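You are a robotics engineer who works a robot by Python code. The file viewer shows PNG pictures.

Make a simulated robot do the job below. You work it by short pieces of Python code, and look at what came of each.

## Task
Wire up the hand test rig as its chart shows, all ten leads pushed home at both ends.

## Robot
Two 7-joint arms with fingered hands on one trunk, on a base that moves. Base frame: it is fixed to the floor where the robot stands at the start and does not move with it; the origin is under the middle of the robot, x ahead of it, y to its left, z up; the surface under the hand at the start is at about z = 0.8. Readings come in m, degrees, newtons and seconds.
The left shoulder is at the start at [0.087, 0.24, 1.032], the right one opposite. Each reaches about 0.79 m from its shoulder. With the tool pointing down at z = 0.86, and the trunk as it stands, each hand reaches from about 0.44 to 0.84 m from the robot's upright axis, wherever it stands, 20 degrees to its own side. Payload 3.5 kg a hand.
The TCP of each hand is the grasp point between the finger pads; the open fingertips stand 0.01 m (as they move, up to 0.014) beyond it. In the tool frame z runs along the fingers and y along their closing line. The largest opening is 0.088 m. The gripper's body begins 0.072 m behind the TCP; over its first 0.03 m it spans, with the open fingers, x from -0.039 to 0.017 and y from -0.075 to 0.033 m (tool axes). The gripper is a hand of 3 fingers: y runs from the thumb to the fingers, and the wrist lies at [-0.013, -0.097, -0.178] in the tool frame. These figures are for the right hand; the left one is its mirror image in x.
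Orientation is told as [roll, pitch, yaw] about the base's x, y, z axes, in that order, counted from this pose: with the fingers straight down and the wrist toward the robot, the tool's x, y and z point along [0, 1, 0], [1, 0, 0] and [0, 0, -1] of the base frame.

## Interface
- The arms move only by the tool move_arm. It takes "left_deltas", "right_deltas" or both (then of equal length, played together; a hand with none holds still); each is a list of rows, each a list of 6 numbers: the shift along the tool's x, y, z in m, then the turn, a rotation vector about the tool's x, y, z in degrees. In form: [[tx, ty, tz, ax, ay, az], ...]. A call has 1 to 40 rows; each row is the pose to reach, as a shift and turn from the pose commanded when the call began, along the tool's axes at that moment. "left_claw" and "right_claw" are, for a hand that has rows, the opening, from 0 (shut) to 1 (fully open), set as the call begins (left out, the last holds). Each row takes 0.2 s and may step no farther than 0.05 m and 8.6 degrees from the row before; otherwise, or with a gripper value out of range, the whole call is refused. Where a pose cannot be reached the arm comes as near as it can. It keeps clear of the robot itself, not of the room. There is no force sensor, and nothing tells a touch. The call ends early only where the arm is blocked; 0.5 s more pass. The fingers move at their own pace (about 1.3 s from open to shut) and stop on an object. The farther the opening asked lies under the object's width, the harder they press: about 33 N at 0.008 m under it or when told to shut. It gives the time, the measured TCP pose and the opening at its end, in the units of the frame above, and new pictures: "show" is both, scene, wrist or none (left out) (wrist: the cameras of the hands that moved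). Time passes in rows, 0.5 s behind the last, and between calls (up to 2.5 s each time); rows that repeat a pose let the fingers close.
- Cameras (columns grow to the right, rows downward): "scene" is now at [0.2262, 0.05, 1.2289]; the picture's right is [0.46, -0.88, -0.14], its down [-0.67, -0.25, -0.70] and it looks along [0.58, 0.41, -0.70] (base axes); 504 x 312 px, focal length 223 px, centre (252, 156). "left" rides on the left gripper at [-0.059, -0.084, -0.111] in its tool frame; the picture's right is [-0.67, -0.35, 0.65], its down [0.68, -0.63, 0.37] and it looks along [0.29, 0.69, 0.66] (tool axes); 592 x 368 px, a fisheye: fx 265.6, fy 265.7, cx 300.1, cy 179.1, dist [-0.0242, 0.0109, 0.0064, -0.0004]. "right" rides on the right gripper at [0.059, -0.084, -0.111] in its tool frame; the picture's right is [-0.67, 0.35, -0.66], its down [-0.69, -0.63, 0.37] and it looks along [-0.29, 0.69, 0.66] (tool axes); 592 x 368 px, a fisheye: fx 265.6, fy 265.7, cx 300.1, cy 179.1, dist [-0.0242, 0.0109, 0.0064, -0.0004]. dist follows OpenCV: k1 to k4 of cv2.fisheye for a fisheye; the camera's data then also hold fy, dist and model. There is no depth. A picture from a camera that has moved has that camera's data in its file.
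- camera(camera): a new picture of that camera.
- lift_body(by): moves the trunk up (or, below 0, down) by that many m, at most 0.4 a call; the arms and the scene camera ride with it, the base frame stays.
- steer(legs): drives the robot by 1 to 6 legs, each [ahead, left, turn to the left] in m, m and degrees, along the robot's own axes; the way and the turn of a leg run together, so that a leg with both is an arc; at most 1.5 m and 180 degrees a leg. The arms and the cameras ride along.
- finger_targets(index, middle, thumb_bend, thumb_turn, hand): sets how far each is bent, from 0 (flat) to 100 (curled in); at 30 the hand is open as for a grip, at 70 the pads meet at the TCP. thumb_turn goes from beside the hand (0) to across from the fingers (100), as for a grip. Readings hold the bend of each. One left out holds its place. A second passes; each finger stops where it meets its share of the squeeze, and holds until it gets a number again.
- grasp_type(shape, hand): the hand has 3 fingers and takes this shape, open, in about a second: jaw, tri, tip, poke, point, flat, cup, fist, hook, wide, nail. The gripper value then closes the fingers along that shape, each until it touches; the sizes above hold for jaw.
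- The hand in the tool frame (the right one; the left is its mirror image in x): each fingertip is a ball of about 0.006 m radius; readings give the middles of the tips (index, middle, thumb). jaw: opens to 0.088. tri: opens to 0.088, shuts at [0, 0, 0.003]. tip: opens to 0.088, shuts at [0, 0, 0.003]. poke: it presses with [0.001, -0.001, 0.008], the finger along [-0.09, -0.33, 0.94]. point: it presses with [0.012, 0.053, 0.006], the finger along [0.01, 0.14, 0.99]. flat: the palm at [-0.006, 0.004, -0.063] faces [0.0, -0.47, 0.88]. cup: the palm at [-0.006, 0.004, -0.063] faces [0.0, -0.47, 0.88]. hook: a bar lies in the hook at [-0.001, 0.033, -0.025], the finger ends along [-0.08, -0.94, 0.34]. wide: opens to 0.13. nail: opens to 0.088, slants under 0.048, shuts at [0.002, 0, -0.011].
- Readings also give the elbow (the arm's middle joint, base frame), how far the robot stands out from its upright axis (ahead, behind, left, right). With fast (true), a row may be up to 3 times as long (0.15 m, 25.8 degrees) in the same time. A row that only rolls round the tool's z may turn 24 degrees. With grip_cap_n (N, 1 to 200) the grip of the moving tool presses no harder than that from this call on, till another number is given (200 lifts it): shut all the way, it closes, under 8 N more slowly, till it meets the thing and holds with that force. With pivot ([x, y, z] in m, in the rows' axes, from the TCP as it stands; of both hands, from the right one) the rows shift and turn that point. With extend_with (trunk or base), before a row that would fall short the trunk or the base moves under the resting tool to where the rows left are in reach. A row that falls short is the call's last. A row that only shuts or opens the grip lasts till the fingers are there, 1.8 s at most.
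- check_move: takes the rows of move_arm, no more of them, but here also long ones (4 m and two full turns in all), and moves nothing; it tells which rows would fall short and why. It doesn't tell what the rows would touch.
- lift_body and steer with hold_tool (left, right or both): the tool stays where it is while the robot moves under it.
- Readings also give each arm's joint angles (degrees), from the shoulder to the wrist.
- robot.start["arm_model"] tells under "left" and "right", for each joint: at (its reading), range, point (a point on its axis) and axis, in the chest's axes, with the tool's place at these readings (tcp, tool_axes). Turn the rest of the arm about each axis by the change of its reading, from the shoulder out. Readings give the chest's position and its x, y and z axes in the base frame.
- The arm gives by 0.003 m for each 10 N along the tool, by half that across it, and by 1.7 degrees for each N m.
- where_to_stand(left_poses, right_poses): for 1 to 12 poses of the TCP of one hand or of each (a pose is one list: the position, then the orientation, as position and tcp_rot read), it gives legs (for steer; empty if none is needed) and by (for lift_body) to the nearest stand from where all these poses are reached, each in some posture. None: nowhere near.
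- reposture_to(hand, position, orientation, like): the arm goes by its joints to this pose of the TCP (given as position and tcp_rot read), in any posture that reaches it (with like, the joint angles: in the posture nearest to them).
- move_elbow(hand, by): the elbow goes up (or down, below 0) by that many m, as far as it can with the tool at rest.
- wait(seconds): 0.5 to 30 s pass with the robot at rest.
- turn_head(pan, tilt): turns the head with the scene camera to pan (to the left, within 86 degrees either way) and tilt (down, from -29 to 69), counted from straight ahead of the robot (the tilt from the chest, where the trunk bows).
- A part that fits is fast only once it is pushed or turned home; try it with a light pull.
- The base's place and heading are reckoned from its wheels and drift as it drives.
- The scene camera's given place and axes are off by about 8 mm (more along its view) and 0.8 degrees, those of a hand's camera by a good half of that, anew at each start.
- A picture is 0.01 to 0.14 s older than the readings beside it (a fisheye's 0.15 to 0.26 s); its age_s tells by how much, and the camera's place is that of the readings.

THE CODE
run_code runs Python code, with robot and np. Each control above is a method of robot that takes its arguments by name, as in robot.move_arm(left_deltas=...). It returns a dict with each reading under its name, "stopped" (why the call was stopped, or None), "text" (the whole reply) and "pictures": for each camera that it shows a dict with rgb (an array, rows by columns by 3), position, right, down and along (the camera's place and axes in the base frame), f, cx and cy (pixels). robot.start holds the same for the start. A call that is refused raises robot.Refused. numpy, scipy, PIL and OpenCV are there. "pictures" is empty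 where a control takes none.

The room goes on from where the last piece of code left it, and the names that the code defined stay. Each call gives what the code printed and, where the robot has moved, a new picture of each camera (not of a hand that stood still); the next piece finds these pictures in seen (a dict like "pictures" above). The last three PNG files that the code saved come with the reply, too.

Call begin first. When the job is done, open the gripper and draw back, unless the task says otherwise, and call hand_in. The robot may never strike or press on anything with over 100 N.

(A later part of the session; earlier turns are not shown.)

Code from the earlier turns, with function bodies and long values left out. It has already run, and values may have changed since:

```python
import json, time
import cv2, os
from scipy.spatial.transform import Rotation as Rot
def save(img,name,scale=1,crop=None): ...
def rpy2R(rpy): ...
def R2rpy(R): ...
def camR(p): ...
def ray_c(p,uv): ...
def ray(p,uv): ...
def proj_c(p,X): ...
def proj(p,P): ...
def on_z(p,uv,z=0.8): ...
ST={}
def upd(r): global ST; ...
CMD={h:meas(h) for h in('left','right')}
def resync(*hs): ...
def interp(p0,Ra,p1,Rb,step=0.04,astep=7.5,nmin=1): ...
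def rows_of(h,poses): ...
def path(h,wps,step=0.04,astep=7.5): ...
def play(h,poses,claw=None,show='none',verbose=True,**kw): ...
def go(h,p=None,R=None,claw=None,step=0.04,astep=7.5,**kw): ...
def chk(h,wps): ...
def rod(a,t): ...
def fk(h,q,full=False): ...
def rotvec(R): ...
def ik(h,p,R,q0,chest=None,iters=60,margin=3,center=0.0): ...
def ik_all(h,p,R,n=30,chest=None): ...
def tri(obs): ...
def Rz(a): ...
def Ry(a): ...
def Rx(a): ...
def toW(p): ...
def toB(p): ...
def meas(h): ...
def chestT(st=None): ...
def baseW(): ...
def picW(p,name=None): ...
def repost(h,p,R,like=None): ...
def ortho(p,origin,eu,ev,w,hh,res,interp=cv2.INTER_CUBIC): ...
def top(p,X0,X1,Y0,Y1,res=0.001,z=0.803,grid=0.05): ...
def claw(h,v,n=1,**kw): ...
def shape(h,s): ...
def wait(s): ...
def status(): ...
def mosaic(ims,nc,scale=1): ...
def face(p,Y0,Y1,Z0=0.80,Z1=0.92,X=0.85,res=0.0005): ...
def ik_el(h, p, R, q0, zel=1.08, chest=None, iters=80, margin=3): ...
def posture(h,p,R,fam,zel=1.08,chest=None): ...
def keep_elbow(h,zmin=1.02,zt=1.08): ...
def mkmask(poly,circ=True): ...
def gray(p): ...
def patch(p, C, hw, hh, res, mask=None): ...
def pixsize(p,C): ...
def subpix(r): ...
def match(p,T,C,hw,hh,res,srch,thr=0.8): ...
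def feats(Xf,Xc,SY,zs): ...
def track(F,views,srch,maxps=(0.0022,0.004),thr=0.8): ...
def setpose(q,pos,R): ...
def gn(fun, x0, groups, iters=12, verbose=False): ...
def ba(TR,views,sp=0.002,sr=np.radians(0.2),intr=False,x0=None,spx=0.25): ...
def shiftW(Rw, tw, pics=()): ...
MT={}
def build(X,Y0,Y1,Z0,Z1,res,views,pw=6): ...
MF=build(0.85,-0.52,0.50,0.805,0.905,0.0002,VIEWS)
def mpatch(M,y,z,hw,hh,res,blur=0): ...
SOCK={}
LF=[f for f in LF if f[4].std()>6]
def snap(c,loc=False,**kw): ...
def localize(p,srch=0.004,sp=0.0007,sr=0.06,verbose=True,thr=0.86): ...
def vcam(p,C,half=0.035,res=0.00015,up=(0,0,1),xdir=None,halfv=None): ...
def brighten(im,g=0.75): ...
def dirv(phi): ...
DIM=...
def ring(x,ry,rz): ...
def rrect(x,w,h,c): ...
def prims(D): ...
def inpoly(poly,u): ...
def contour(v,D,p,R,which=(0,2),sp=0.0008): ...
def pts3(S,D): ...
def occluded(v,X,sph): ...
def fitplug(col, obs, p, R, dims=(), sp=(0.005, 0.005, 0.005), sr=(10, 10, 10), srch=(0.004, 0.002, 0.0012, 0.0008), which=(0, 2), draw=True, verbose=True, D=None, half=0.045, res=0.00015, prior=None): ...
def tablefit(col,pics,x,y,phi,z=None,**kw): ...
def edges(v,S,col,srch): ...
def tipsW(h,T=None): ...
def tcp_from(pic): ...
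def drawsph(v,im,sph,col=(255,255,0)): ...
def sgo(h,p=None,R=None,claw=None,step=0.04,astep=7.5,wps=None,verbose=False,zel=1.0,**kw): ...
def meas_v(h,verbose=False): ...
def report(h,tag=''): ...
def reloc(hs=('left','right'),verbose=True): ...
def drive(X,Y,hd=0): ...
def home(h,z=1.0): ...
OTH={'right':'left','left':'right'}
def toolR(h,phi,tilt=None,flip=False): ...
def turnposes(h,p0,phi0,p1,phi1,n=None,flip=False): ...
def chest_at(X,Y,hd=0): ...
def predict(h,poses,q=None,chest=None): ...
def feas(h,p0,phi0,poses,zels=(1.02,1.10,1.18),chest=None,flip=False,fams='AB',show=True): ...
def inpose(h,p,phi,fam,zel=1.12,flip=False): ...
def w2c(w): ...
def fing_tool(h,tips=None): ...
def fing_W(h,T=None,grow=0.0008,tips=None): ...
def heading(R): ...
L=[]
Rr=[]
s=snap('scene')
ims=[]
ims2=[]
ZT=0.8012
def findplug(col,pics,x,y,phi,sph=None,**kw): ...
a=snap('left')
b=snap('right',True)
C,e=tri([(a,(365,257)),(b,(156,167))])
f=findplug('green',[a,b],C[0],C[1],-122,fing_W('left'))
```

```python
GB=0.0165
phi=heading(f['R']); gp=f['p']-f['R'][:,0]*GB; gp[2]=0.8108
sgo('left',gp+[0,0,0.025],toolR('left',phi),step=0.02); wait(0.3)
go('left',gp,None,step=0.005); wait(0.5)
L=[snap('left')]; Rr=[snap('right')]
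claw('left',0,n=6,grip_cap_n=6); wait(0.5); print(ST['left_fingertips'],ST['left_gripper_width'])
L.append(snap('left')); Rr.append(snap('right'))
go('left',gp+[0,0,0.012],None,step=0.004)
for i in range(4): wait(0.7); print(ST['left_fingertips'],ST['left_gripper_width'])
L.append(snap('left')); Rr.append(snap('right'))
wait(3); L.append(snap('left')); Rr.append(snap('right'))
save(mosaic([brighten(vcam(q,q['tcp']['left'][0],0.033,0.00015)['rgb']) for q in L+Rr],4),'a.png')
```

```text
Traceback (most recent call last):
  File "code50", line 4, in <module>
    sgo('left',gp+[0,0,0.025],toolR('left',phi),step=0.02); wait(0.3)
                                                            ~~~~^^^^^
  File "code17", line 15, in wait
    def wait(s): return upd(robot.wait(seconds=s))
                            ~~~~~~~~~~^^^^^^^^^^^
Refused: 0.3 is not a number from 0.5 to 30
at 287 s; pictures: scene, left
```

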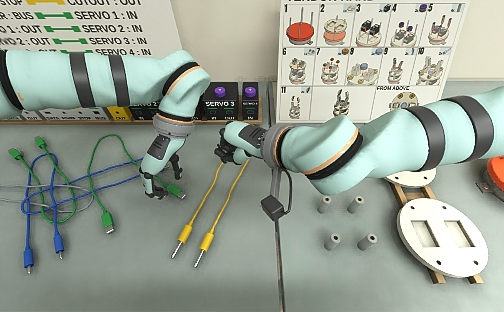

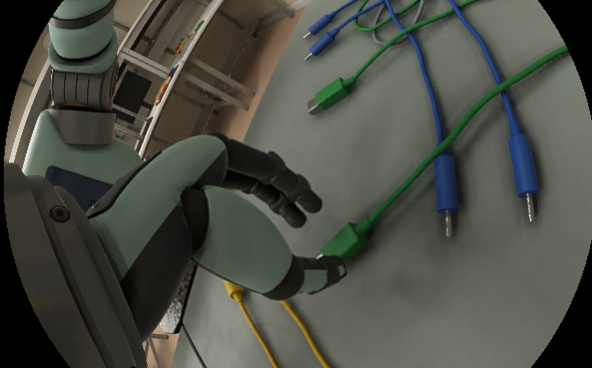

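```python
def wait(s): return upd(robot.wait(seconds=max(0.5,s)))
go('left',gp,None,step=0.005); wait(0.5)
L=[snap('left')]; Rr=[snap('right')]
claw('left',0,n=6,grip_cap_n=6); wait(0.5); print(ST['left_fingertips'],ST['left_gripper_width'])
L.append(snap('left')); Rr.append(snap('right'))
go('left',gp+[0,0,0.012],None,step=0.004)
for i in range(4): wait(0.7); print(ST['left_fingertips'],ST['left_gripper_width'])
L.append(snap('left')); Rr.append(snap('right'))
wait(3); L.append(snap('left')); Rr.append(snap('right'))
save(mosaic([brighten(vcam(q,q['tcp']['left'][0],0.033,0.00015)['rgb']) for q in L+Rr],4),'a.png')
```

```text
left at [ 0.6414 -0.3079  0.8113] [3.7, 0.0, 164.5] err mm [ 0.1 -1.4  0.5] 0.3 w 0.0281
left at [ 0.6415 -0.3079  0.8113] [3.7, 0.0, 164.5] err mm [ 0.2 -1.4  0.5] 0.3 w 0.0109
[[-0.0065, 0.0124, 0.0027], [0.0074, 0.0116, 0.0033], [-0.0006, -0.0113, 0.0028]] 0.0109
left at [ 0.6403 -0.308   0.8217] [3.7, 0.1, 164.5] err mm [-1.  -1.5 -1.1] 0.32 w 0.0109
[[-0.0065, 0.0124, 0.0027], [0.0074, 0.0116, 0.0033], [-0.0006, -0.0113, 0.0028]] 0.0109
[[-0.0065, 0.0124, 0.0027], [0.0074, 0.0116, 0.0033], [-0.0006, -0.0113, 0.0028]] 0.0109
[[-0.0065, 0.0124, 0.0027], [0.0074, 0.0116, 0.0033], [-0.0006, -0.0113, 0.0028]] 0.0109
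[[-0.0065, 0.0124, 0.0027], [0.0074, 0.0116, 0.0033], [-0.0006, -0.0113, 0.0028]] 0.0109
at 298 s; pictures: scene, left, a.png
```

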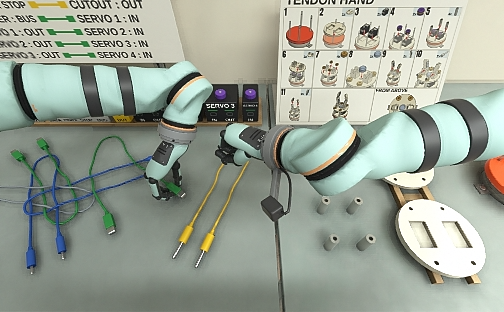

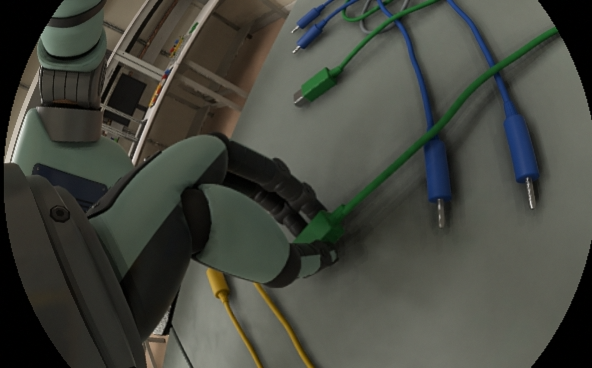

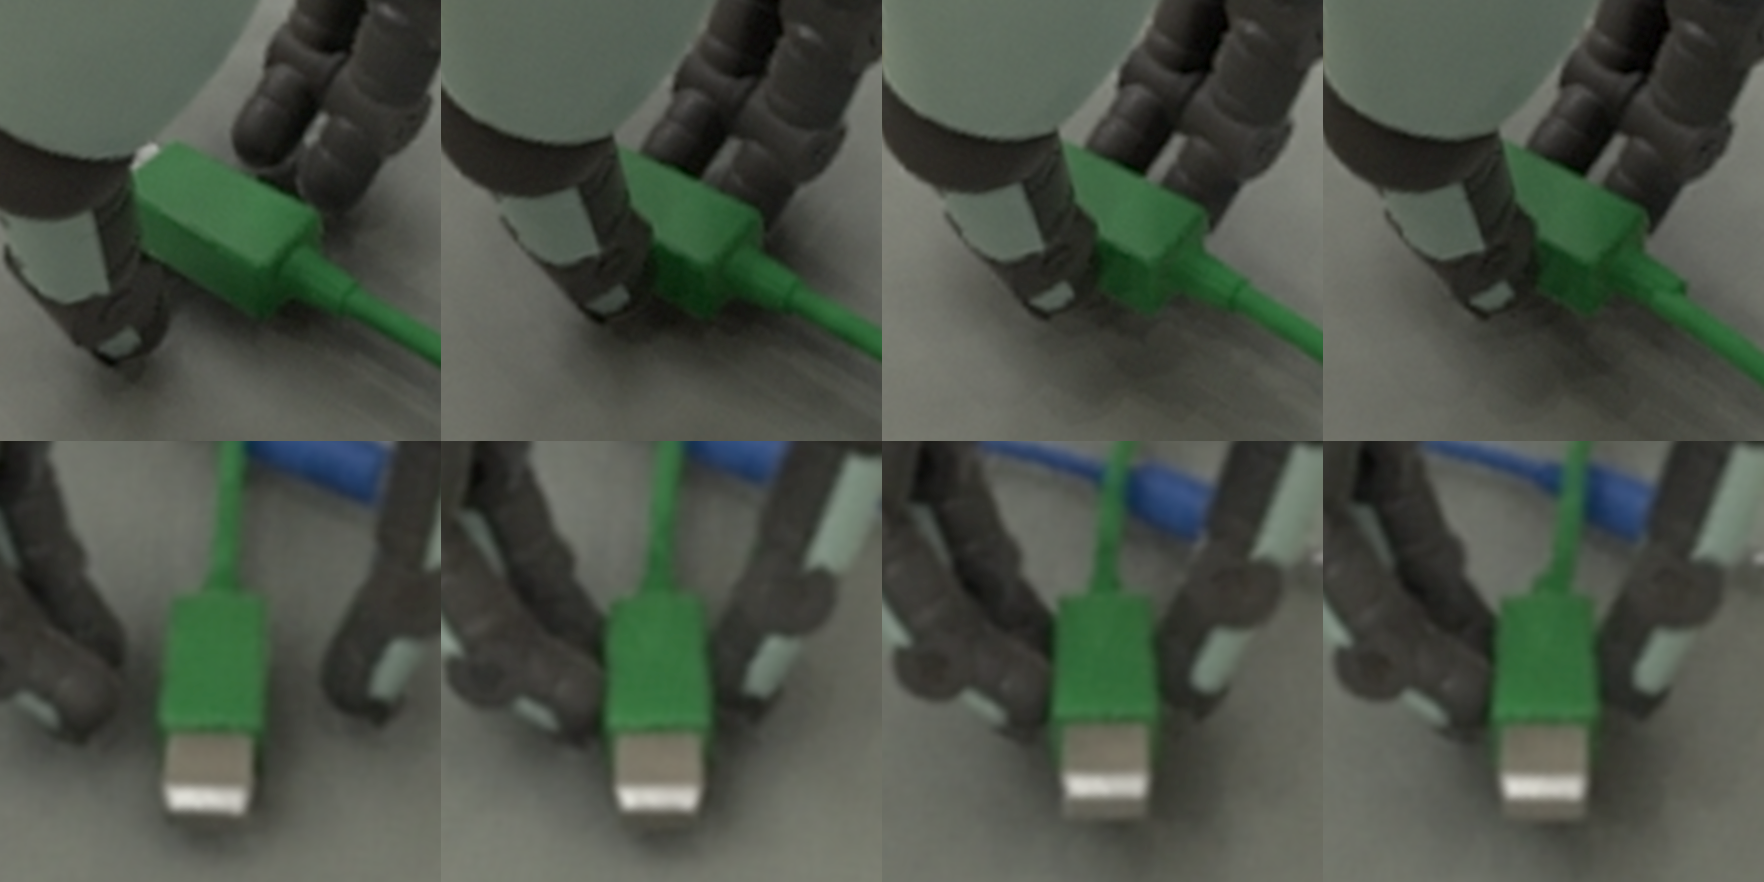

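```python
L=[];Rr=[]
for i in range(5):
    wait(0.5 if i<3 else 4); L.append(snap('left')); Rr.append(snap('right'))
print(ST['left_fingertips'])
save(mosaic([brighten(vcam(q,q['tcp']['left'][0],0.027,0.00015)['rgb']) for q in L+Rr],5),'a.png')
```

```text
[[-0.0071, 0.0116, 0.0026], [0.007, 0.0111, 0.0026], [-0.0001, -0.012, 0.0028]]
at 308 s; pictures: scene, a.png
```

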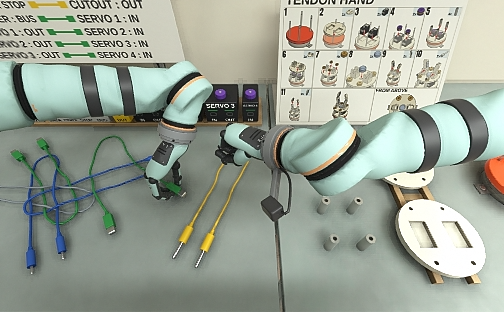

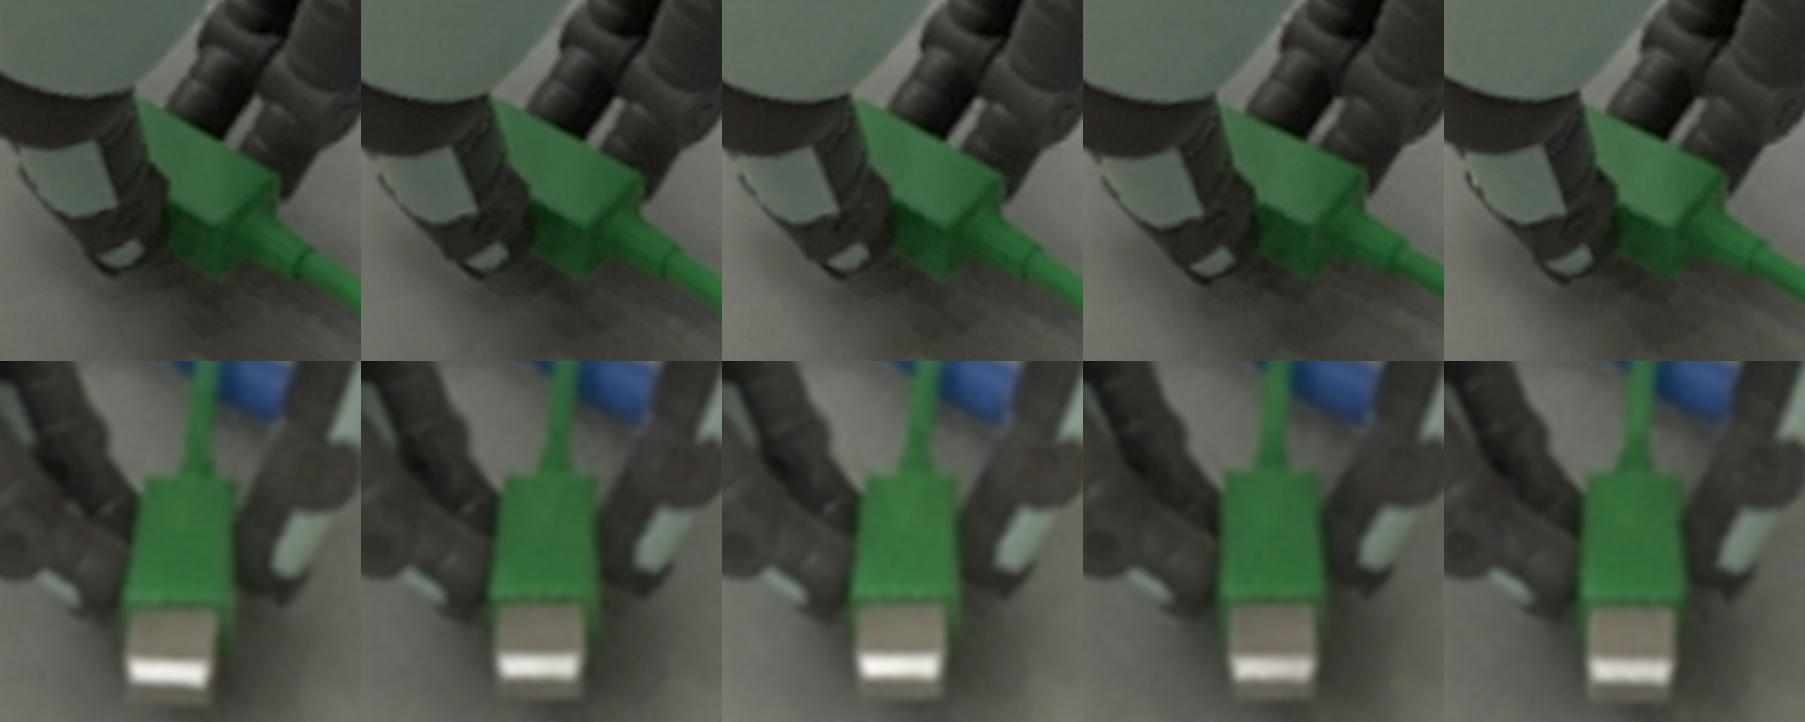

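```python
def ypr(R): return Rot.from_matrix(R).as_euler('ZYX',degrees=True)
cur=dict(p=f['p']+[0,0,0.010],R=f['R'])
def series(n=6,dt=0.5,col='green',h='left',show=False):
    out=[]
    for i in range(n):
        wait(dt); a=snap('left'); b=snap('right'); sph=fing_W(h,tcp_from(a if h=='left' else b))
        r=fitplug(col,[(a,None,sph),(b,None,sph)],cur['p'],cur['R'],srch=(0.003,0.0015,0.001),verbose=False,draw=show); cur.update(r)
        tip=r['p']+r['R'][:,0]*DIM[col]['Lt']; out.append(np.r_[tip*1e3,ypr(r['R'])]); print('   ',out[-1].round(1),r['ninl'],ST[h+'_gripper_width'])
    print('  sd',np.std(out,0).round(2))
print('cap6'); series(show=True); save(mosaic(cur['ims'],2),'a.png')
claw('left',0,n=3,grip_cap_n=3); print('cap3'); series()
```

```text
cap6
    [ 626.8 -333.   819.1 -120.     3.9   -7.3] [54, 21] 0.0104
    [ 626.7 -332.9  818.9 -120.2    4.1   -7.6] [53, 17] 0.0105
    [ 626.8 -334.9  819.5 -118.1    3.1   -1.5] [39, 28] 0.0105
    [ 626.5 -335.4  819.3 -118.5    3.9    0. ] [29, 29] 0.0105
    [ 626.1 -335.5  818.9 -119.2    4.9   -0.8] [34, 45] 0.0105
    [ 626.  -335.6  818.8 -119.3    5.1   -1.6] [32, 44] 0.0105
  sd [0.3  1.15 0.27 0.76 0.68 3.1 ]
left at [ 0.6405 -0.308   0.8221] [3.7, 0.0, 164.5] err mm [-0.7 -1.5 -0.7] 0.3 w 0.0101
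cap3
    [ 624.7 -335.   819.6 -121.8    3.1   -4.3] [34, 45] 0.0114
    [ 626.4 -334.9  820.3 -118.7    1.7   -3. ] [38, 33] 0.0116
    [ 626.  -335.7  820.2 -119.1    2.4    0.5] [35, 43] 0.0116
    [ 626.4 -335.3  820.5 -118.6    1.7   -1.2] [35, 42] 0.0116
    [ 626.4 -335.1  820.4 -118.7    1.7   -1.5] [40, 42] 0.0116
    [ 626.6 -335.1  820.8 -118.1    0.9    0.6] [40, 24] 0.0116
  sd [0.65 0.24 0.35 1.19 0.71 1.76]
at 315 s; pictures: scene, a.png
```

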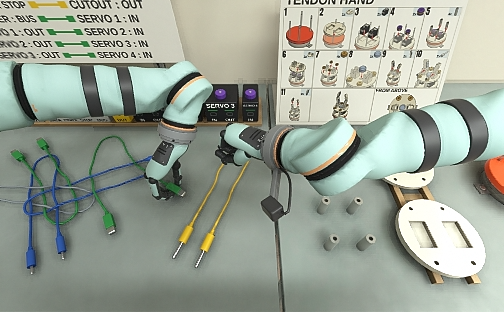

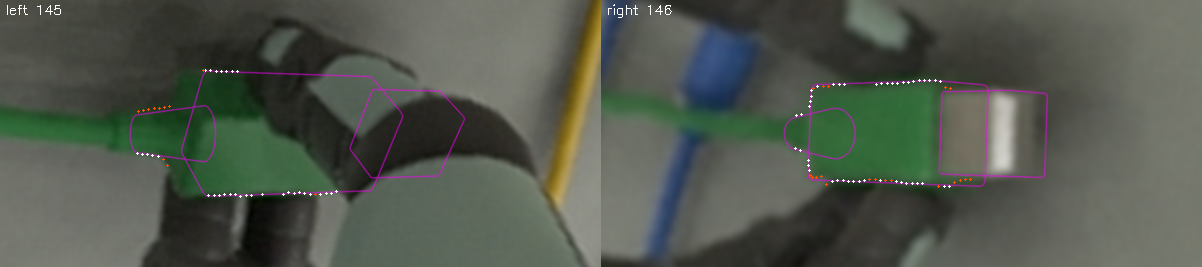

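```python
def tremble(n=8,dt=0.5,C=None,cam='right'):
    out=[]; T=None
    for i in range(n):
        wait(dt); b=snap(cam)
        if i==0: b0=b
        q=dict(b0); q['rgb']=b['rgb']; v=vcam(q,C,0.016,0.0001); g=v['f32'].mean(-1).astype(np.float32)
        if T is None: T=g[60:-60,60:-60].copy()
        s=subpix(cv2.matchTemplate(g,T,cv2.TM_CCOEFF_NORMED)); out.append((np.nan,np.nan) if s is None else ((s[0]-60)/10,(s[1]-60)/10))
    print(np.round(out,2).T, ST['left_gripper_width'])
tipc=cur['p']+cur['R'][:,0]*0.005
print('cap3'); tremble(C=tipc)
claw('left',0,n=3,grip_cap_n=1.5); print('cap1.5'); tremble(C=tipc)
claw('left',0,n=3,grip_cap_n=5); print('cap5'); tremble(C=tipc)
claw('left',0,n=3,grip_cap_n=9); print('cap9'); tremble(C=tipc)
claw('left',0,n=3,grip_cap_n=4)
```

```text
cap3
[[ 0.   -0.01 -0.04 -0.02 -0.03 -0.02 -0.04 -0.03]
 [-0.    0.    0.   -0.01  0.   -0.01 -0.   -0.  ]] 0.0116
left at [ 0.6405 -0.308   0.8221] [3.7, 0.0, 164.5] err mm [-0.7 -1.5 -0.7] 0.3 w 0.01
cap1.5
[[ 0.    0.39  0.4   0.36  0.36  0.38  0.4   0.18]
 [-0.   -0.15 -0.18 -0.17 -0.21 -0.18 -0.18  0.26]] 0.0106
left at [ 0.6405 -0.308   0.8221] [3.7, 0.0, 164.5] err mm [-0.7 -1.5 -0.7] 0.3 w 0.01
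cap5
[[ 0.    0.01 -0.    0.   -0.    0.    0.    0.01]
 [-0.   -0.01 -0.01 -0.02 -0.01 -0.01 -0.02 -0.02]] 0.0101
left at [ 0.6405 -0.308   0.8221] [3.7, 0.0, 164.5] err mm [-0.7 -1.5 -0.7] 0.3 w 0.0096
cap9
[[ 0.   -0.01 -0.02  0.02  0.3   0.54  0.53  0.51]
 [-0.   -0.01 -0.01 -0.02 -0.09 -0.17 -0.16 -0.16]] 0.0097
left at [ 0.6405 -0.308   0.8221] [3.7, 0.0, 164.5] err mm [-0.7 -1.5 -0.7] 0.3 w 0.0095
at 335 s; pictures: scene
```

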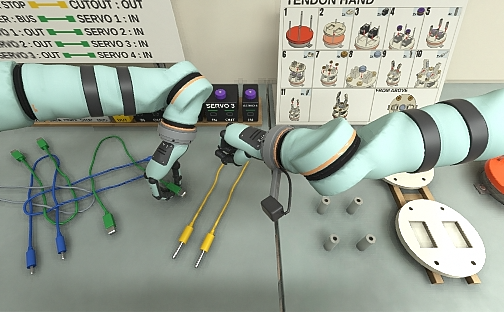

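```python
claw('left',0,n=1,grip_cap_n=5)
sgo('right',wps=[([0.68,-0.52,0.93],None),([0.76,-0.56,0.90],rpy2R([0,-25,55]))])
def carry(h,p1,phi1,tilt=None,step=0.012,astep=5,**kw):
    return sgo(h,p1,toolR(h,phi1,tilt),step=step,astep=astep,**kw)
carry('left',CMD['left'][0]+[0,0,0.05],phi)
carry('left',[0.68,-0.36,0.875],-60); wait(0.5); status()
```

```text
left at [ 0.6405 -0.308   0.8221] [3.7, 0.0, 164.5] err mm [-0.7 -1.5 -0.7] 0.3 w 0.0095
left [ 0.6801 -0.3586  0.875 ] [   3.7   -0.1 -150.2] cmderr [ 0.1  1.4 -0. ] w 0.0098 tri q [94.9, 49.8, -65.5, 81.1, -94.1, 117.6, 42.9] elb [ 0.557 -0.111  1.04 ]
right [ 0.7589 -0.5566  0.9004] [  0.1 -24.9  55.1] cmderr [-1.1  3.4  0.4] w 0.0807 fist q [122.2, 71.4, -115.7, 109.9, 52.7, 0.7, 51.6] elb [ 0.501 -0.888  1.154]
base [ 0.169  -0.4743  0.6889] chest [ 0.2275 -0.4704  1.0375] t 343.3
at 343 s; pictures: scene, right, left
```

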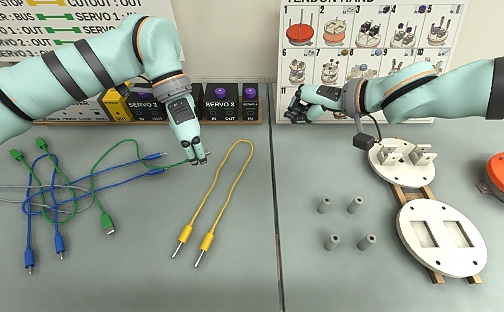

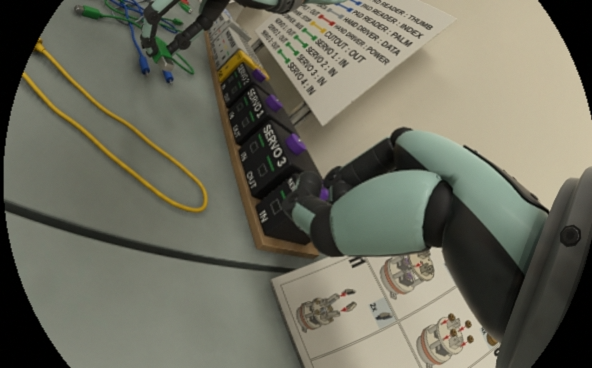

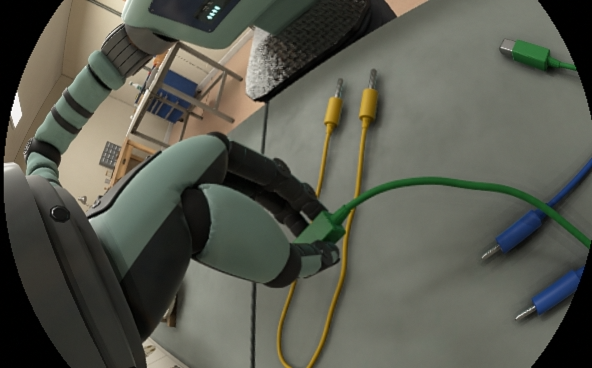

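```python
carry('left',[0.76,-0.413,0.865],0)
carry('left',[0.805,-0.413,0.845],0)
sgo('right',[0.78,-0.52,0.885],rpy2R([0,-30,40])); go('left'); wait(1); status()
a=snap('left',True); b=snap('right',True)
C=meas('left')[0]+[0.015,0,0]
save(mosaic([brighten(vcam(q,C,0.05,0.00013)['rgb'],0.65) for q in(a,b)],2),'a.png')
```

```text
left at [ 0.8059 -0.4143  0.8461] [4.1, -0.2, -73.4] err mm [ 0.9 -1.3  1.1] 0.25 w 0.0091
left [ 0.8061 -0.4142  0.8458] [  4.1  -0.2 -90.1] cmderr [ 1.1 -1.2  0.8] w 0.0091 tri q [103.3, 44.5, -84.2, 66.1, -70.4, 65.9, 101.9] elb [ 0.572 -0.144  1.065]
right [ 0.7812 -0.519   0.8857] [ -0.2 -30.1  40.3] cmderr [1.2 1.  0.7] w 0.0807 fist q [88.8, 64.2, -74.6, 112.9, 36.7, -36.2, 76.1] elb [ 0.523 -0.896  1.035]
base [ 0.169  -0.4743  0.6889] chest [ 0.2274 -0.4704  1.0379] t 352.1
loc left too few 2
loc right 192 n 5 / 5 face 4 med 0.13 d mm [-0.2  0.3 -0.6] deg [ 0.01 -0.01 -0.01] sd [0.3  0.19 0.26]
at 352 s; pictures: scene, right, left, a.png
```

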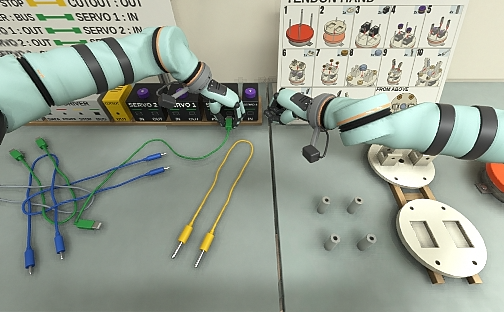

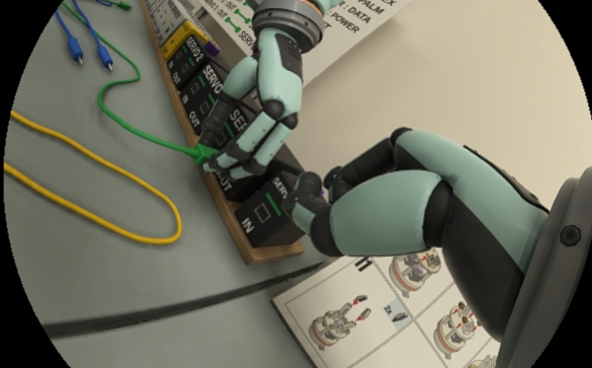

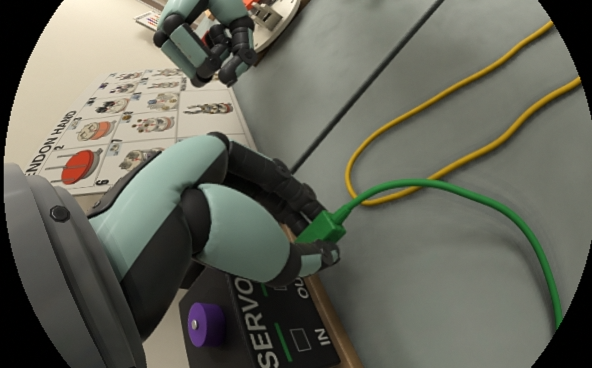

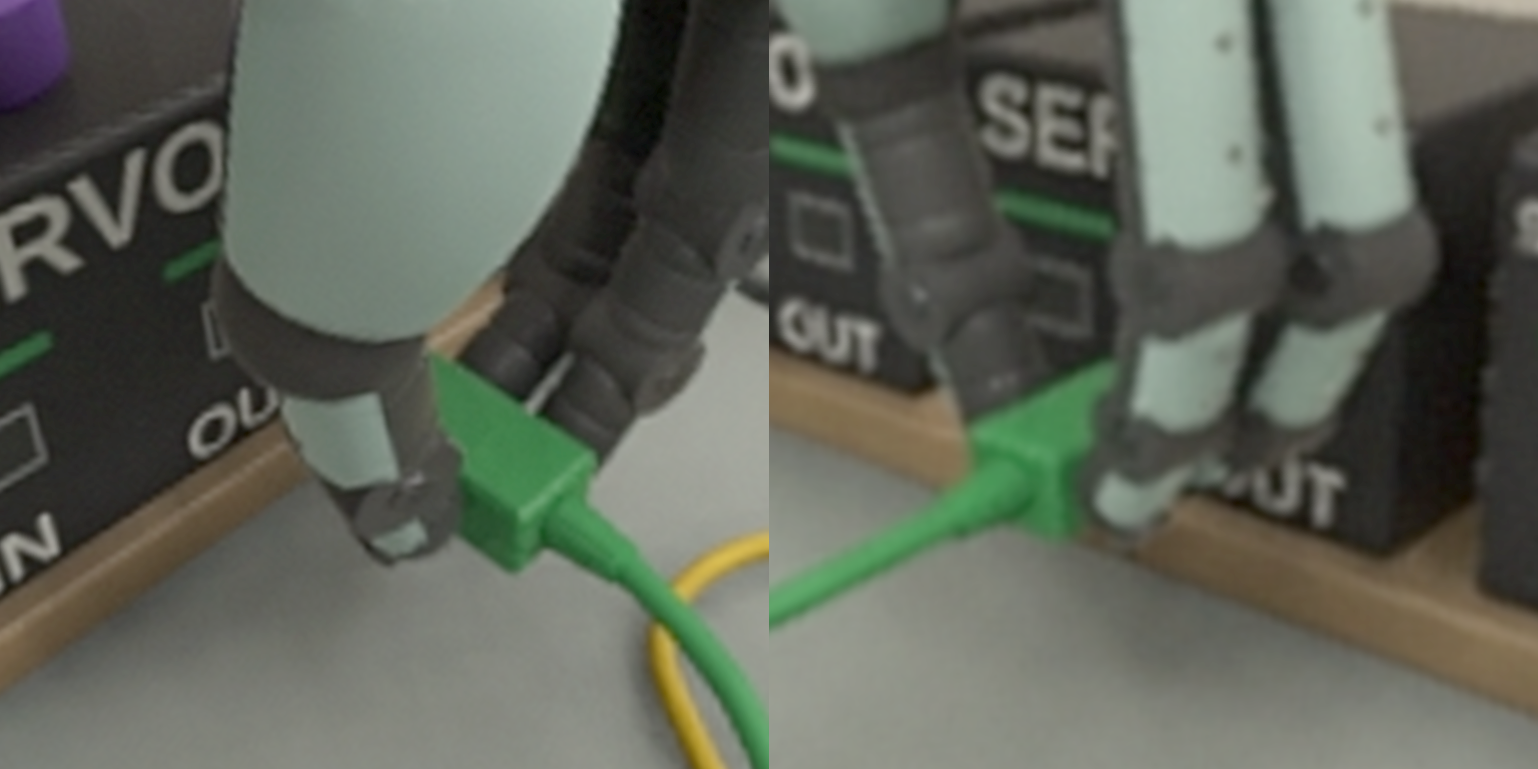

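```python
def campose(h,cam,yaw,pitch=-25,roll=0):
    R=rpy2R([roll,pitch,yaw]); return np.array(cam)-R@MT[h][0],R
p_,R_=campose('right',[0.68,-0.413,0.94],-12,-28); print(p_)
sgo('right',wps=[([0.76,-0.52,0.89],rpy2R([0,-28,10])),(p_,R_)]); go('left'); wait(1); status()
a=snap('left',True); b=snap('right',True)
C=meas('left')[0]+[0.015,0,0]
save(mosaic([brighten(vcam(q,C,0.05,0.00013)['rgb'],0.65) for q in(a,b)],2),'a.png')
```

```text
[ 0.7834 -0.4948  0.8854]
left at [ 0.8055 -0.4139  0.8452] [4.1, -0.2, -73.4] err mm [ 0.5 -0.9  0.2] 0.25 w 0.0089
left [ 0.8055 -0.414   0.8452] [  4.1  -0.2 -90.1] cmderr [ 0.5 -1.   0.2] w 0.0089 tri q [103.2, 44.4, -84.2, 66.0, -70.4, 65.9, 101.8] elb [ 0.57  -0.145  1.064]
right [ 0.7821 -0.4941  0.8853] [ -0.2 -28.2 -11.9] cmderr [-1.3  0.7 -0.1] w 0.0807 fist q [106.8, 37.8, -87.9, 106.3, 68.1, -117.5, 148.0] elb [ 0.585 -0.747  1.069]
base [ 0.169  -0.4743  0.6889] chest [ 0.2275 -0.4706  1.0398] t 357.4
loc left too few 2
loc right 194 n 7 / 7 face 7 med 0.07 d mm [ 1.2 -0.1 -0.2] deg [-0.04  0.01 -0.01] sd [0.19 0.19 0.18]
at 357 s; pictures: scene, right, a.png
```

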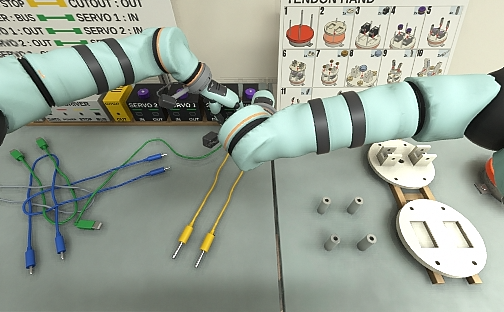

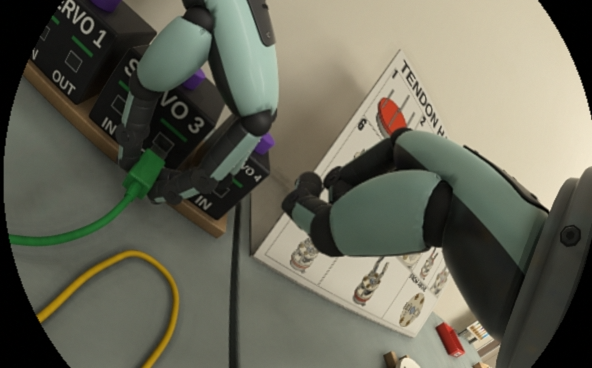

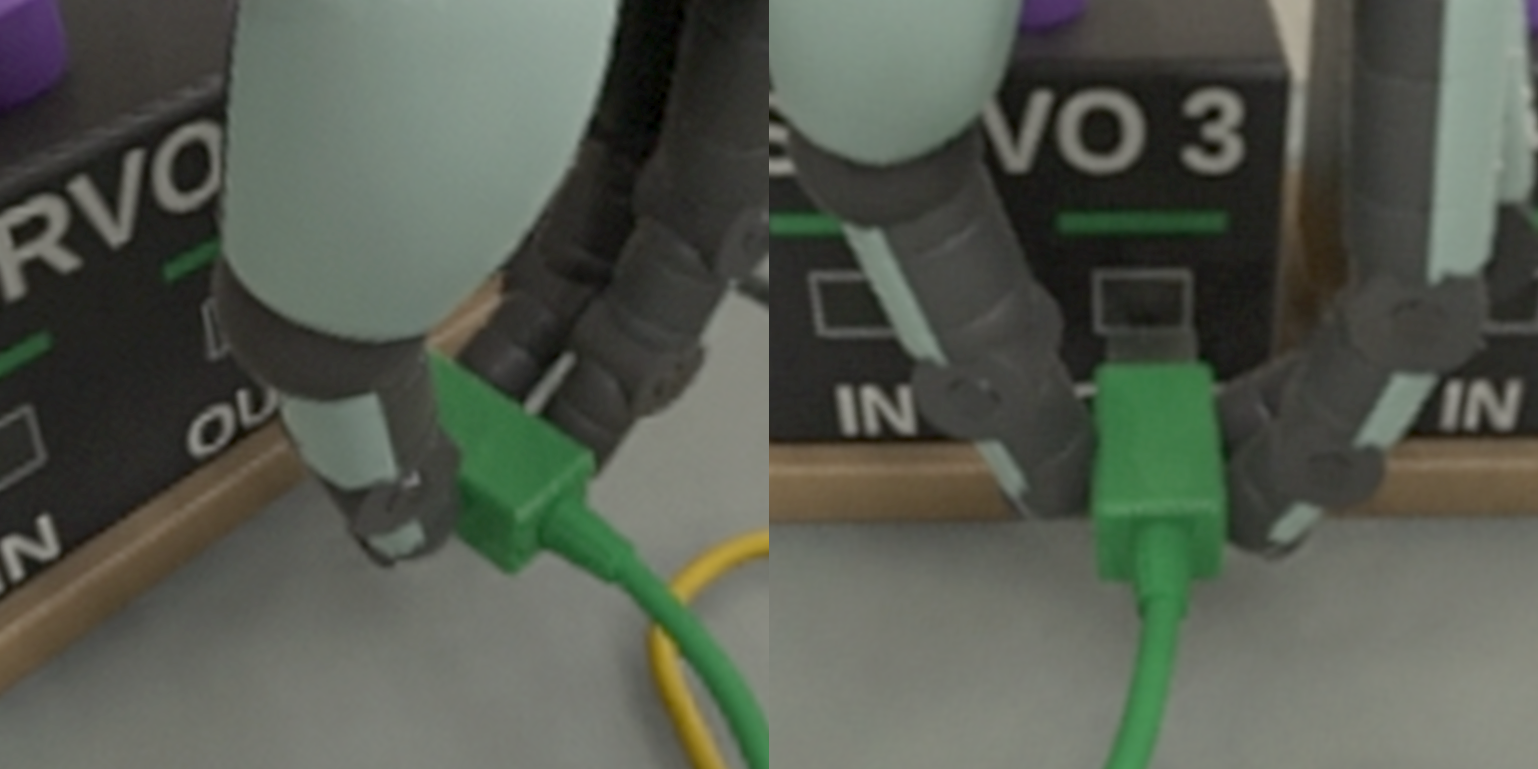

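```python
MODS=[(0.4725,0.4345,0.8675,0.0075),(0.418,0.380,0.8675,0.0075),(0.364,0.326,0.8675,0.0075),(0.309,0.146,0.873,0.0075),(0.129,0.091,0.8885,0.006),(0.075,-0.089,0.873,0.0075),(-0.105,-0.143,0.873,0.006),(-0.160,-0.239,0.8675,0.0075),(-0.256,-0.335,0.8675,0.0075),(-0.352,-0.431,0.8675,0.0075),(-0.448,-0.486,0.8675,0.006)]
LFS=[]
for y1,y0,zt,ht in MODS:
    hw=0.008
    for z,hh in((zt,ht),(0.8543,0.0045),(0.8407,0.0078),(0.8213,0.0058)):
        for y in np.linspace(y1-hw,y0+hw,int(round((y1-y0-2*hw)/0.0105))+1):
            T=mpatch(MF,y,z,hw,hh,0.0004); gy,gx=np.gradient(cv2.GaussianBlur(T,(0,0),1))
            ev=np.linalg.eigvalsh([[np.mean(gx*gx),np.mean(gx*gy)],[np.mean(gx*gy),np.mean(gy*gy)]])
            if ev[0]>0.9 and ev[0]/ev[1]>0.06: LFS.append((np.array([0.85,y,z]),hw,hh,0.0004,T))
LFB=list(LF); print(len(LFS))
def localize(p,srch=0.003,sp=0.0007,sr=0.06,verbose=True,thr=0.88,occ=None):
    pp,Rp=p['prior']
    for rnd in range(2):
        obs=[]
        for C,hw,hh,res,T in (LFB if srch>0.005 else LFB+LFS):
            D=C-p['position']
            if D@p['along']<0.3*np.linalg.norm(D): continue
            u=proj(p,C)[0]
            if not(0<u[0]<591 and 0<u[1]<367) or p['mask'][int(u[1]),int(u[0])]==0: continue
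            if pixsize(p,C)>((0.0024 if hw>0.009 else 0.0015) if C[0]<0.9 else 0.0035): continue
            s=match(p,T,C,hw,hh,res,(srch if rnd==0 else 0.0016)*(1 if C[0]<0.9 else 1.5),thr)
            if s: obs.append((C,s[0],s[1]))
        if len(obs)<2: 
            if verbose: print('loc',p['name'],'too few',len(obs))
            p['nloc']=0; return None
        Cs=np.array([o[0] for o in obs]); uv=np.array([o[1] for o in obs])
        def rep(x): return proj_c(p,(Cs-(pp+x[:3]))@(Rot.from_rotvec(x[3:]).as_matrix()@Rp))-uv
        x=np.zeros(6)
        for spx in (2,0.4,0.12):
            def fun(x):
                e=rep(x)/spx; n=np.linalg.norm(e,axis=1,keepdims=True); e=e*np.sqrt(np.log1p((n/1.5)**2)*2.25+1e-12)/(n+1e-6)
                return np.r_[e.ravel(),x[:3]/sp,x[3:]/np.radians(sr)]
            x,H=gn(fun,x,None,8)
        setpose(p,pp+x[:3],Rot.from_rotvec(x[3:]).as_matrix()@Rp)
    n=np.linalg.norm(rep(x),axis=1); p['nloc']=int((n<0.4).sum()); p['dloc']=x; p['sdloc']=np.sqrt(np.diag(np.linalg.inv(H)))
    if verbose: print('loc',p['name'],p['id'],'n',p['nloc'],'/',len(n),'face',int(((Cs[:,0]<0.9)&(n<0.4)).sum()),'med %.2f'%np.median(n),'d mm',(x[:3]*1e3).round(1),'deg',np.degrees(x[3:]).round(2),'sd',(p['sdloc'][:3]*1e3).round(2))
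    return x
localize(a); localize(b)
def nominal_inhand(h):
    R=toolR(h,0); return R.T@np.array([GB,0,-0.003]),R.T
def fitheld(h,col,pics,inh=None,multi=True,verbose=True,extra=(),**kw):
    own=[q for q in pics if q['name']==h]; T=tcp_from(own[0]) if own else meas(h)
    sph=fing_W(h,T); inh=inh or nominal_inhand(h); p0=T[0]+T[1]@inh[0]; Rp=T[1]@inh[1]
    obs=[(q,None,sph) for q in pics]; best=None
    for d in ([(0,0,0),(3,0,0),(-3,0,0),(0,0,2),(0,0,-2)] if multi else [(0,0,0)]):
        r=fitplug(col,obs,p0+Rp@np.array(d)*1e-3,Rp,srch=(0.004,0.0025,0.0015,0.001) if multi else (0.0025,0.0015,0.001),sp=(0.004,0.004,0.004),sr=(8,8,8),verbose=False,draw=False,prior=(p0,Rp),**kw)
        if best is None or sum(r['ninl'])>sum(best['ninl']): best=r
    r=fitplug(col,obs,best['p'],best['R'],srch=(0.001,0.0008),sp=(0.004,0.004,0.004),sr=(8,8,8),verbose=verbose,prior=(p0,Rp),res=0.00011,half=0.04,**kw)
    r['inh']=(T[1].T@(r['p']-T[0]),T[1].T@r['R']); r['T']=T; r['tip']=r['p']+r['R'][:,0]*DIM[col]['Lt']
    return r
t=time.time(); r=fitheld('left','green',[a,b]); print(time.time()-t, 'tip-sock mm',(r['tip']-SOCK['s3out'])*1e3, r['inh'][0])
save(mosaic(r['ims'],2),'a.png')
```

```text
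208
loc left 193 n 13 / 14 face 13 med 0.13 d mm [0.4 0.9 0.5] deg [-0.01  0.04  0.02] sd [0.2  0.16 0.14]
loc right 194 n 32 / 33 face 32 med 0.06 d mm [ 1.2 -0.1 -0.1] deg [-0.05  0.02 -0.02] sd [0.11 0.15 0.15]
fit green p [ 0.8216 -0.414   0.8424] ypr [ 0.6 -0.9 -0.6] sd mm [0.13 0.11 0.13] deg [0.82 0.3  0.23] inl [41, 55] of [42, 61] {}
2.5308620929718018 tip-sock mm [-15.3792  -0.9635   2.1801] [0.0156 0.0015 0.0045]
at 357 s; pictures: a.png
```

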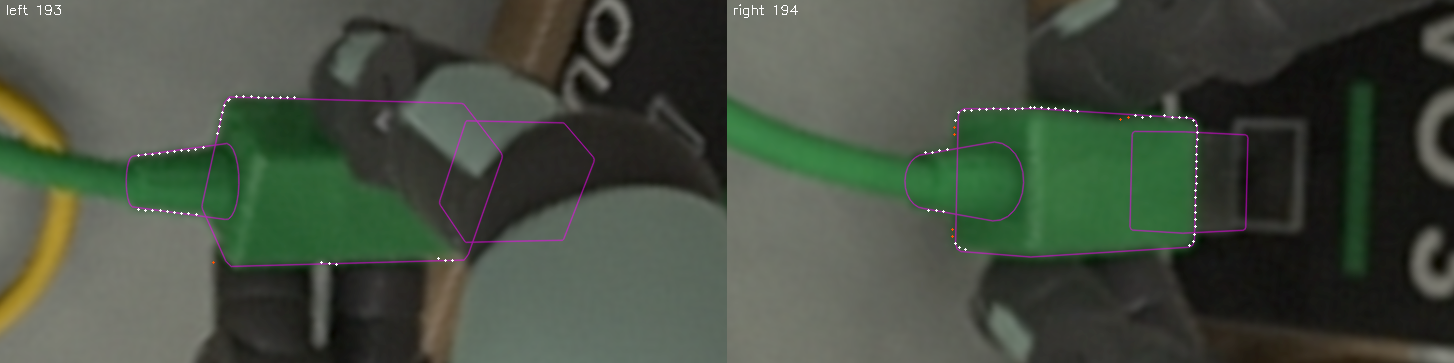

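```python
_ft=fing_tool
def fing_W(h,T=None,grow=0.0005,tips=None):
    p,R=T or meas(h); F=_ft(h,tips).copy(); F[:,1]+=np.sign(F[:,1])*0.0022*np.clip(1+F[:,2]/0.02,0,1)
    return np.c_[F[:,:3]@R.T+p,F[:,3]+grow]
HELD={}
def look(multi=False,dt=0.9,verbose=True):
    h=HELD['h']; wait(dt); a=snap(h,True,verbose=False); b=snap(OTH[h],True,verbose=False)
    r=fitheld(h,HELD['col'],[a,b],HELD.get('inh'),multi=multi,verbose=False)
    if not multi and sum(r['ninl'])<0.7*sum(r['n']): r=fitheld(h,HELD['col'],[a,b],HELD.get('inh'),multi=True,verbose=False)
    HELD['inh']=r['inh']; HELD['r']=r; HELD['pics']=(a,b); r['e']=(r['tip']-SOCK[HELD['sock']])*1e3
    if verbose: print('tip',r['e'].round(2),'ypr',ypr(r['R']).round(1),'gap %.1f'%((0.85-r['p'][0])*1e3),'inh',(r['inh'][0]*1e3).round(1),'hand-cmd',((r['T'][0]-CMD[h][0])*1e3).round(1),'inl',r['ninl'],r['n'],'loc',a['nloc'],b['nloc'],'w',ST[h+'_gripper_width'])
    return r
def correct(r,gap,gain=1.0,rot=True,step=0.004):
    h=HELD['h']; p,R=CMD[h]; Rp=r['R']
    if DIM[HELD['col']]['box']: dR=Rp.T
    else:
        ax=np.cross(Rp[:,0],[1,0,0]); dR=Rot.from_rotvec(ax/max(np.linalg.norm(ax),1e-9)*np.arcsin(min(1,np.linalg.norm(ax)))).as_matrix()
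    ang=np.degrees(np.linalg.norm(rotvec(dR)))
    if not rot or ang<1.2: dR=np.eye(3)
    tgt=SOCK[HELD['sock']]-[gap,0,0]; d=tgt-r['tip']; d[1:]*=gain
    off=r['T'][0]-r['tip']; pn=p+d+(dR@off-off)
    go(h,pn,dR@R,step=step,astep=3,verbose=False)
def align(gap=0.002,tol=0.35,n=8):
    r=HELD['r']
    for i in range(n):
        e=r['e']
        if i>0 and np.abs(e[1:]).max()<tol and abs(e[0]+gap*1e3)<1.0 and np.abs(ypr(r['R'])).max()<2.0: return True
        correct(r,gap,gain=1.0 if np.abs(e[1:]).max()>1.3 else 0.7); r=look()
    return np.abs(r['e'][1:]).max()<tol
HELD.update(h='left',col='green',sock='s3out',inh=r['inh'])
r=look(); correct(r,0.006); r=look(); print(align())
save(mosaic(HELD['r']['ims'],2),'a.png')
```

```text
tip [-15.32  -0.98   2.08] ypr [ 0.6 -0.8  0. ] gap 28.3 inh [15.6  1.5  4.6] hand-cmd [0.8 0.6 0.8] inl [57, 71] [61, 82] loc 13 32 w 0.0089
tip [-5.84  0.24 -1.08] ypr [ 0.7 -0.6  0.3] gap 18.8 inh [15.6  1.5  4.6] hand-cmd [ 1.   0.7 -0.2] inl [57, 67] [60, 78] loc 14 33 w 0.0089
tip [-2.06  0.54  1.2 ] ypr [ 0.8 -0.9  0. ] gap 15.1 inh [15.6  1.5  4.6] hand-cmd [0.9 1.2 1.2] inl [53, 70] [56, 79] loc 12 35 w 0.0089
tip [-1.88  0.58  0.01] ypr [0.2 0.4 0.3] gap 14.9 inh [15.6  1.5  4.6] hand-cmd [1.1 1.4 1. ] inl [57, 62] [60, 75] loc 12 36 w 0.0089
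tip [-2.47 -0.09 -0.44] ypr [0.2 0.3 0.1] gap 15.5 inh [15.5  1.5  4.6] hand-cmd [0.6 1.2 0.5] inl [57, 73] [61, 82] loc 12 34 w 0.0089
tip [-2.63  0.14 -0.22] ypr [0.3 0.2 0.7] gap 15.6 inh [15.5  1.4  4.5] hand-cmd [-0.   1.3  0.4] inl [59, 75] [60, 84] loc 13 35 w 0.0089
True
at 366 s; pictures: scene, left, a.png
```

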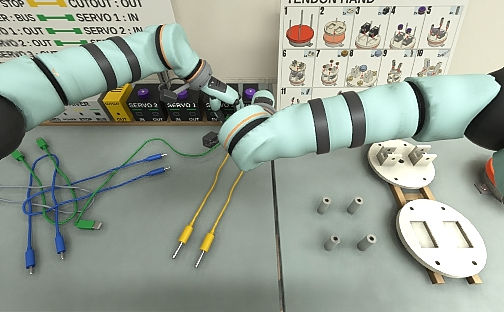

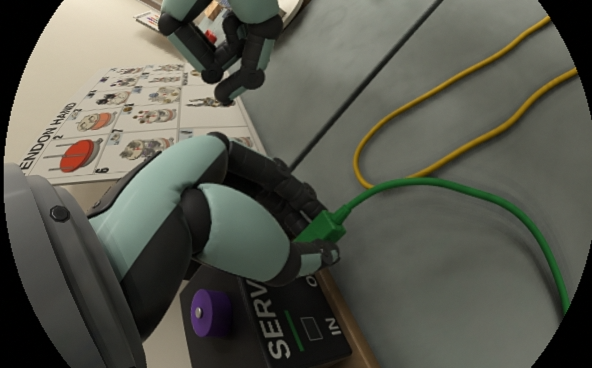

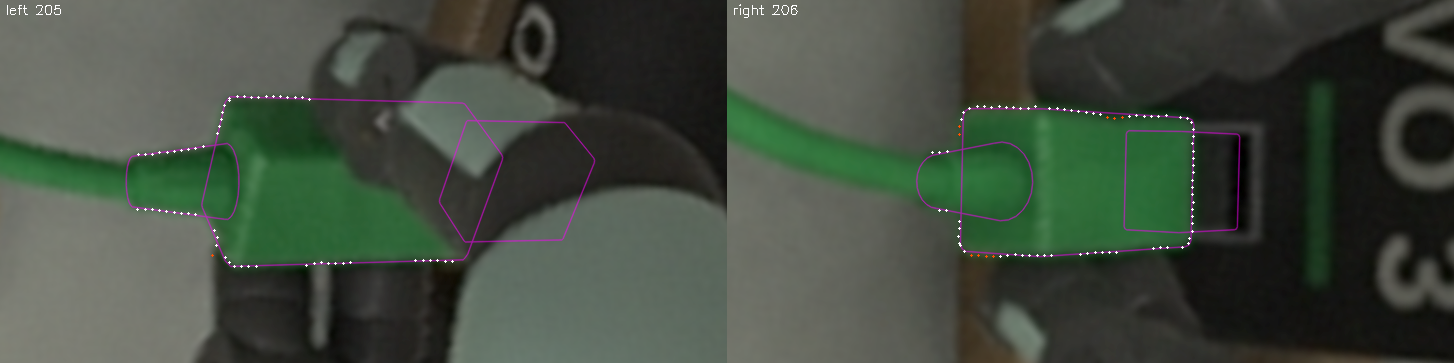

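```python
def push(d,dy=0,dz=0,step=0.002,**kw):
    h=HELD['h']; go(h,CMD[h][0]+np.array([d,dy,dz])*1e-3,None,step=step,verbose=False,**kw); return look()
ims=[]
for d in(6,4):
    r=push(d); ims+=r['ims']
save(mosaic(ims,2),'a.png')
```

```text
tip [ 1.93 -0.02  1.33] ypr [ 1.  -2.3  0.1] gap 11.1 inh [15.   1.4  3.9] hand-cmd [-0.8  0.9  0.7] inl [62, 72] [65, 84] loc 8 37 w 0.009
tip [5.2  0.02 1.17] ypr [ 3.  -0.6 -0.1] gap 7.8 inh [14.5  1.1  4.2] hand-cmd [-1.2  0.2  1.3] inl [64, 65] [66, 81] loc 9 37 w 0.0103
at 370 s; pictures: scene, left, a.png
```

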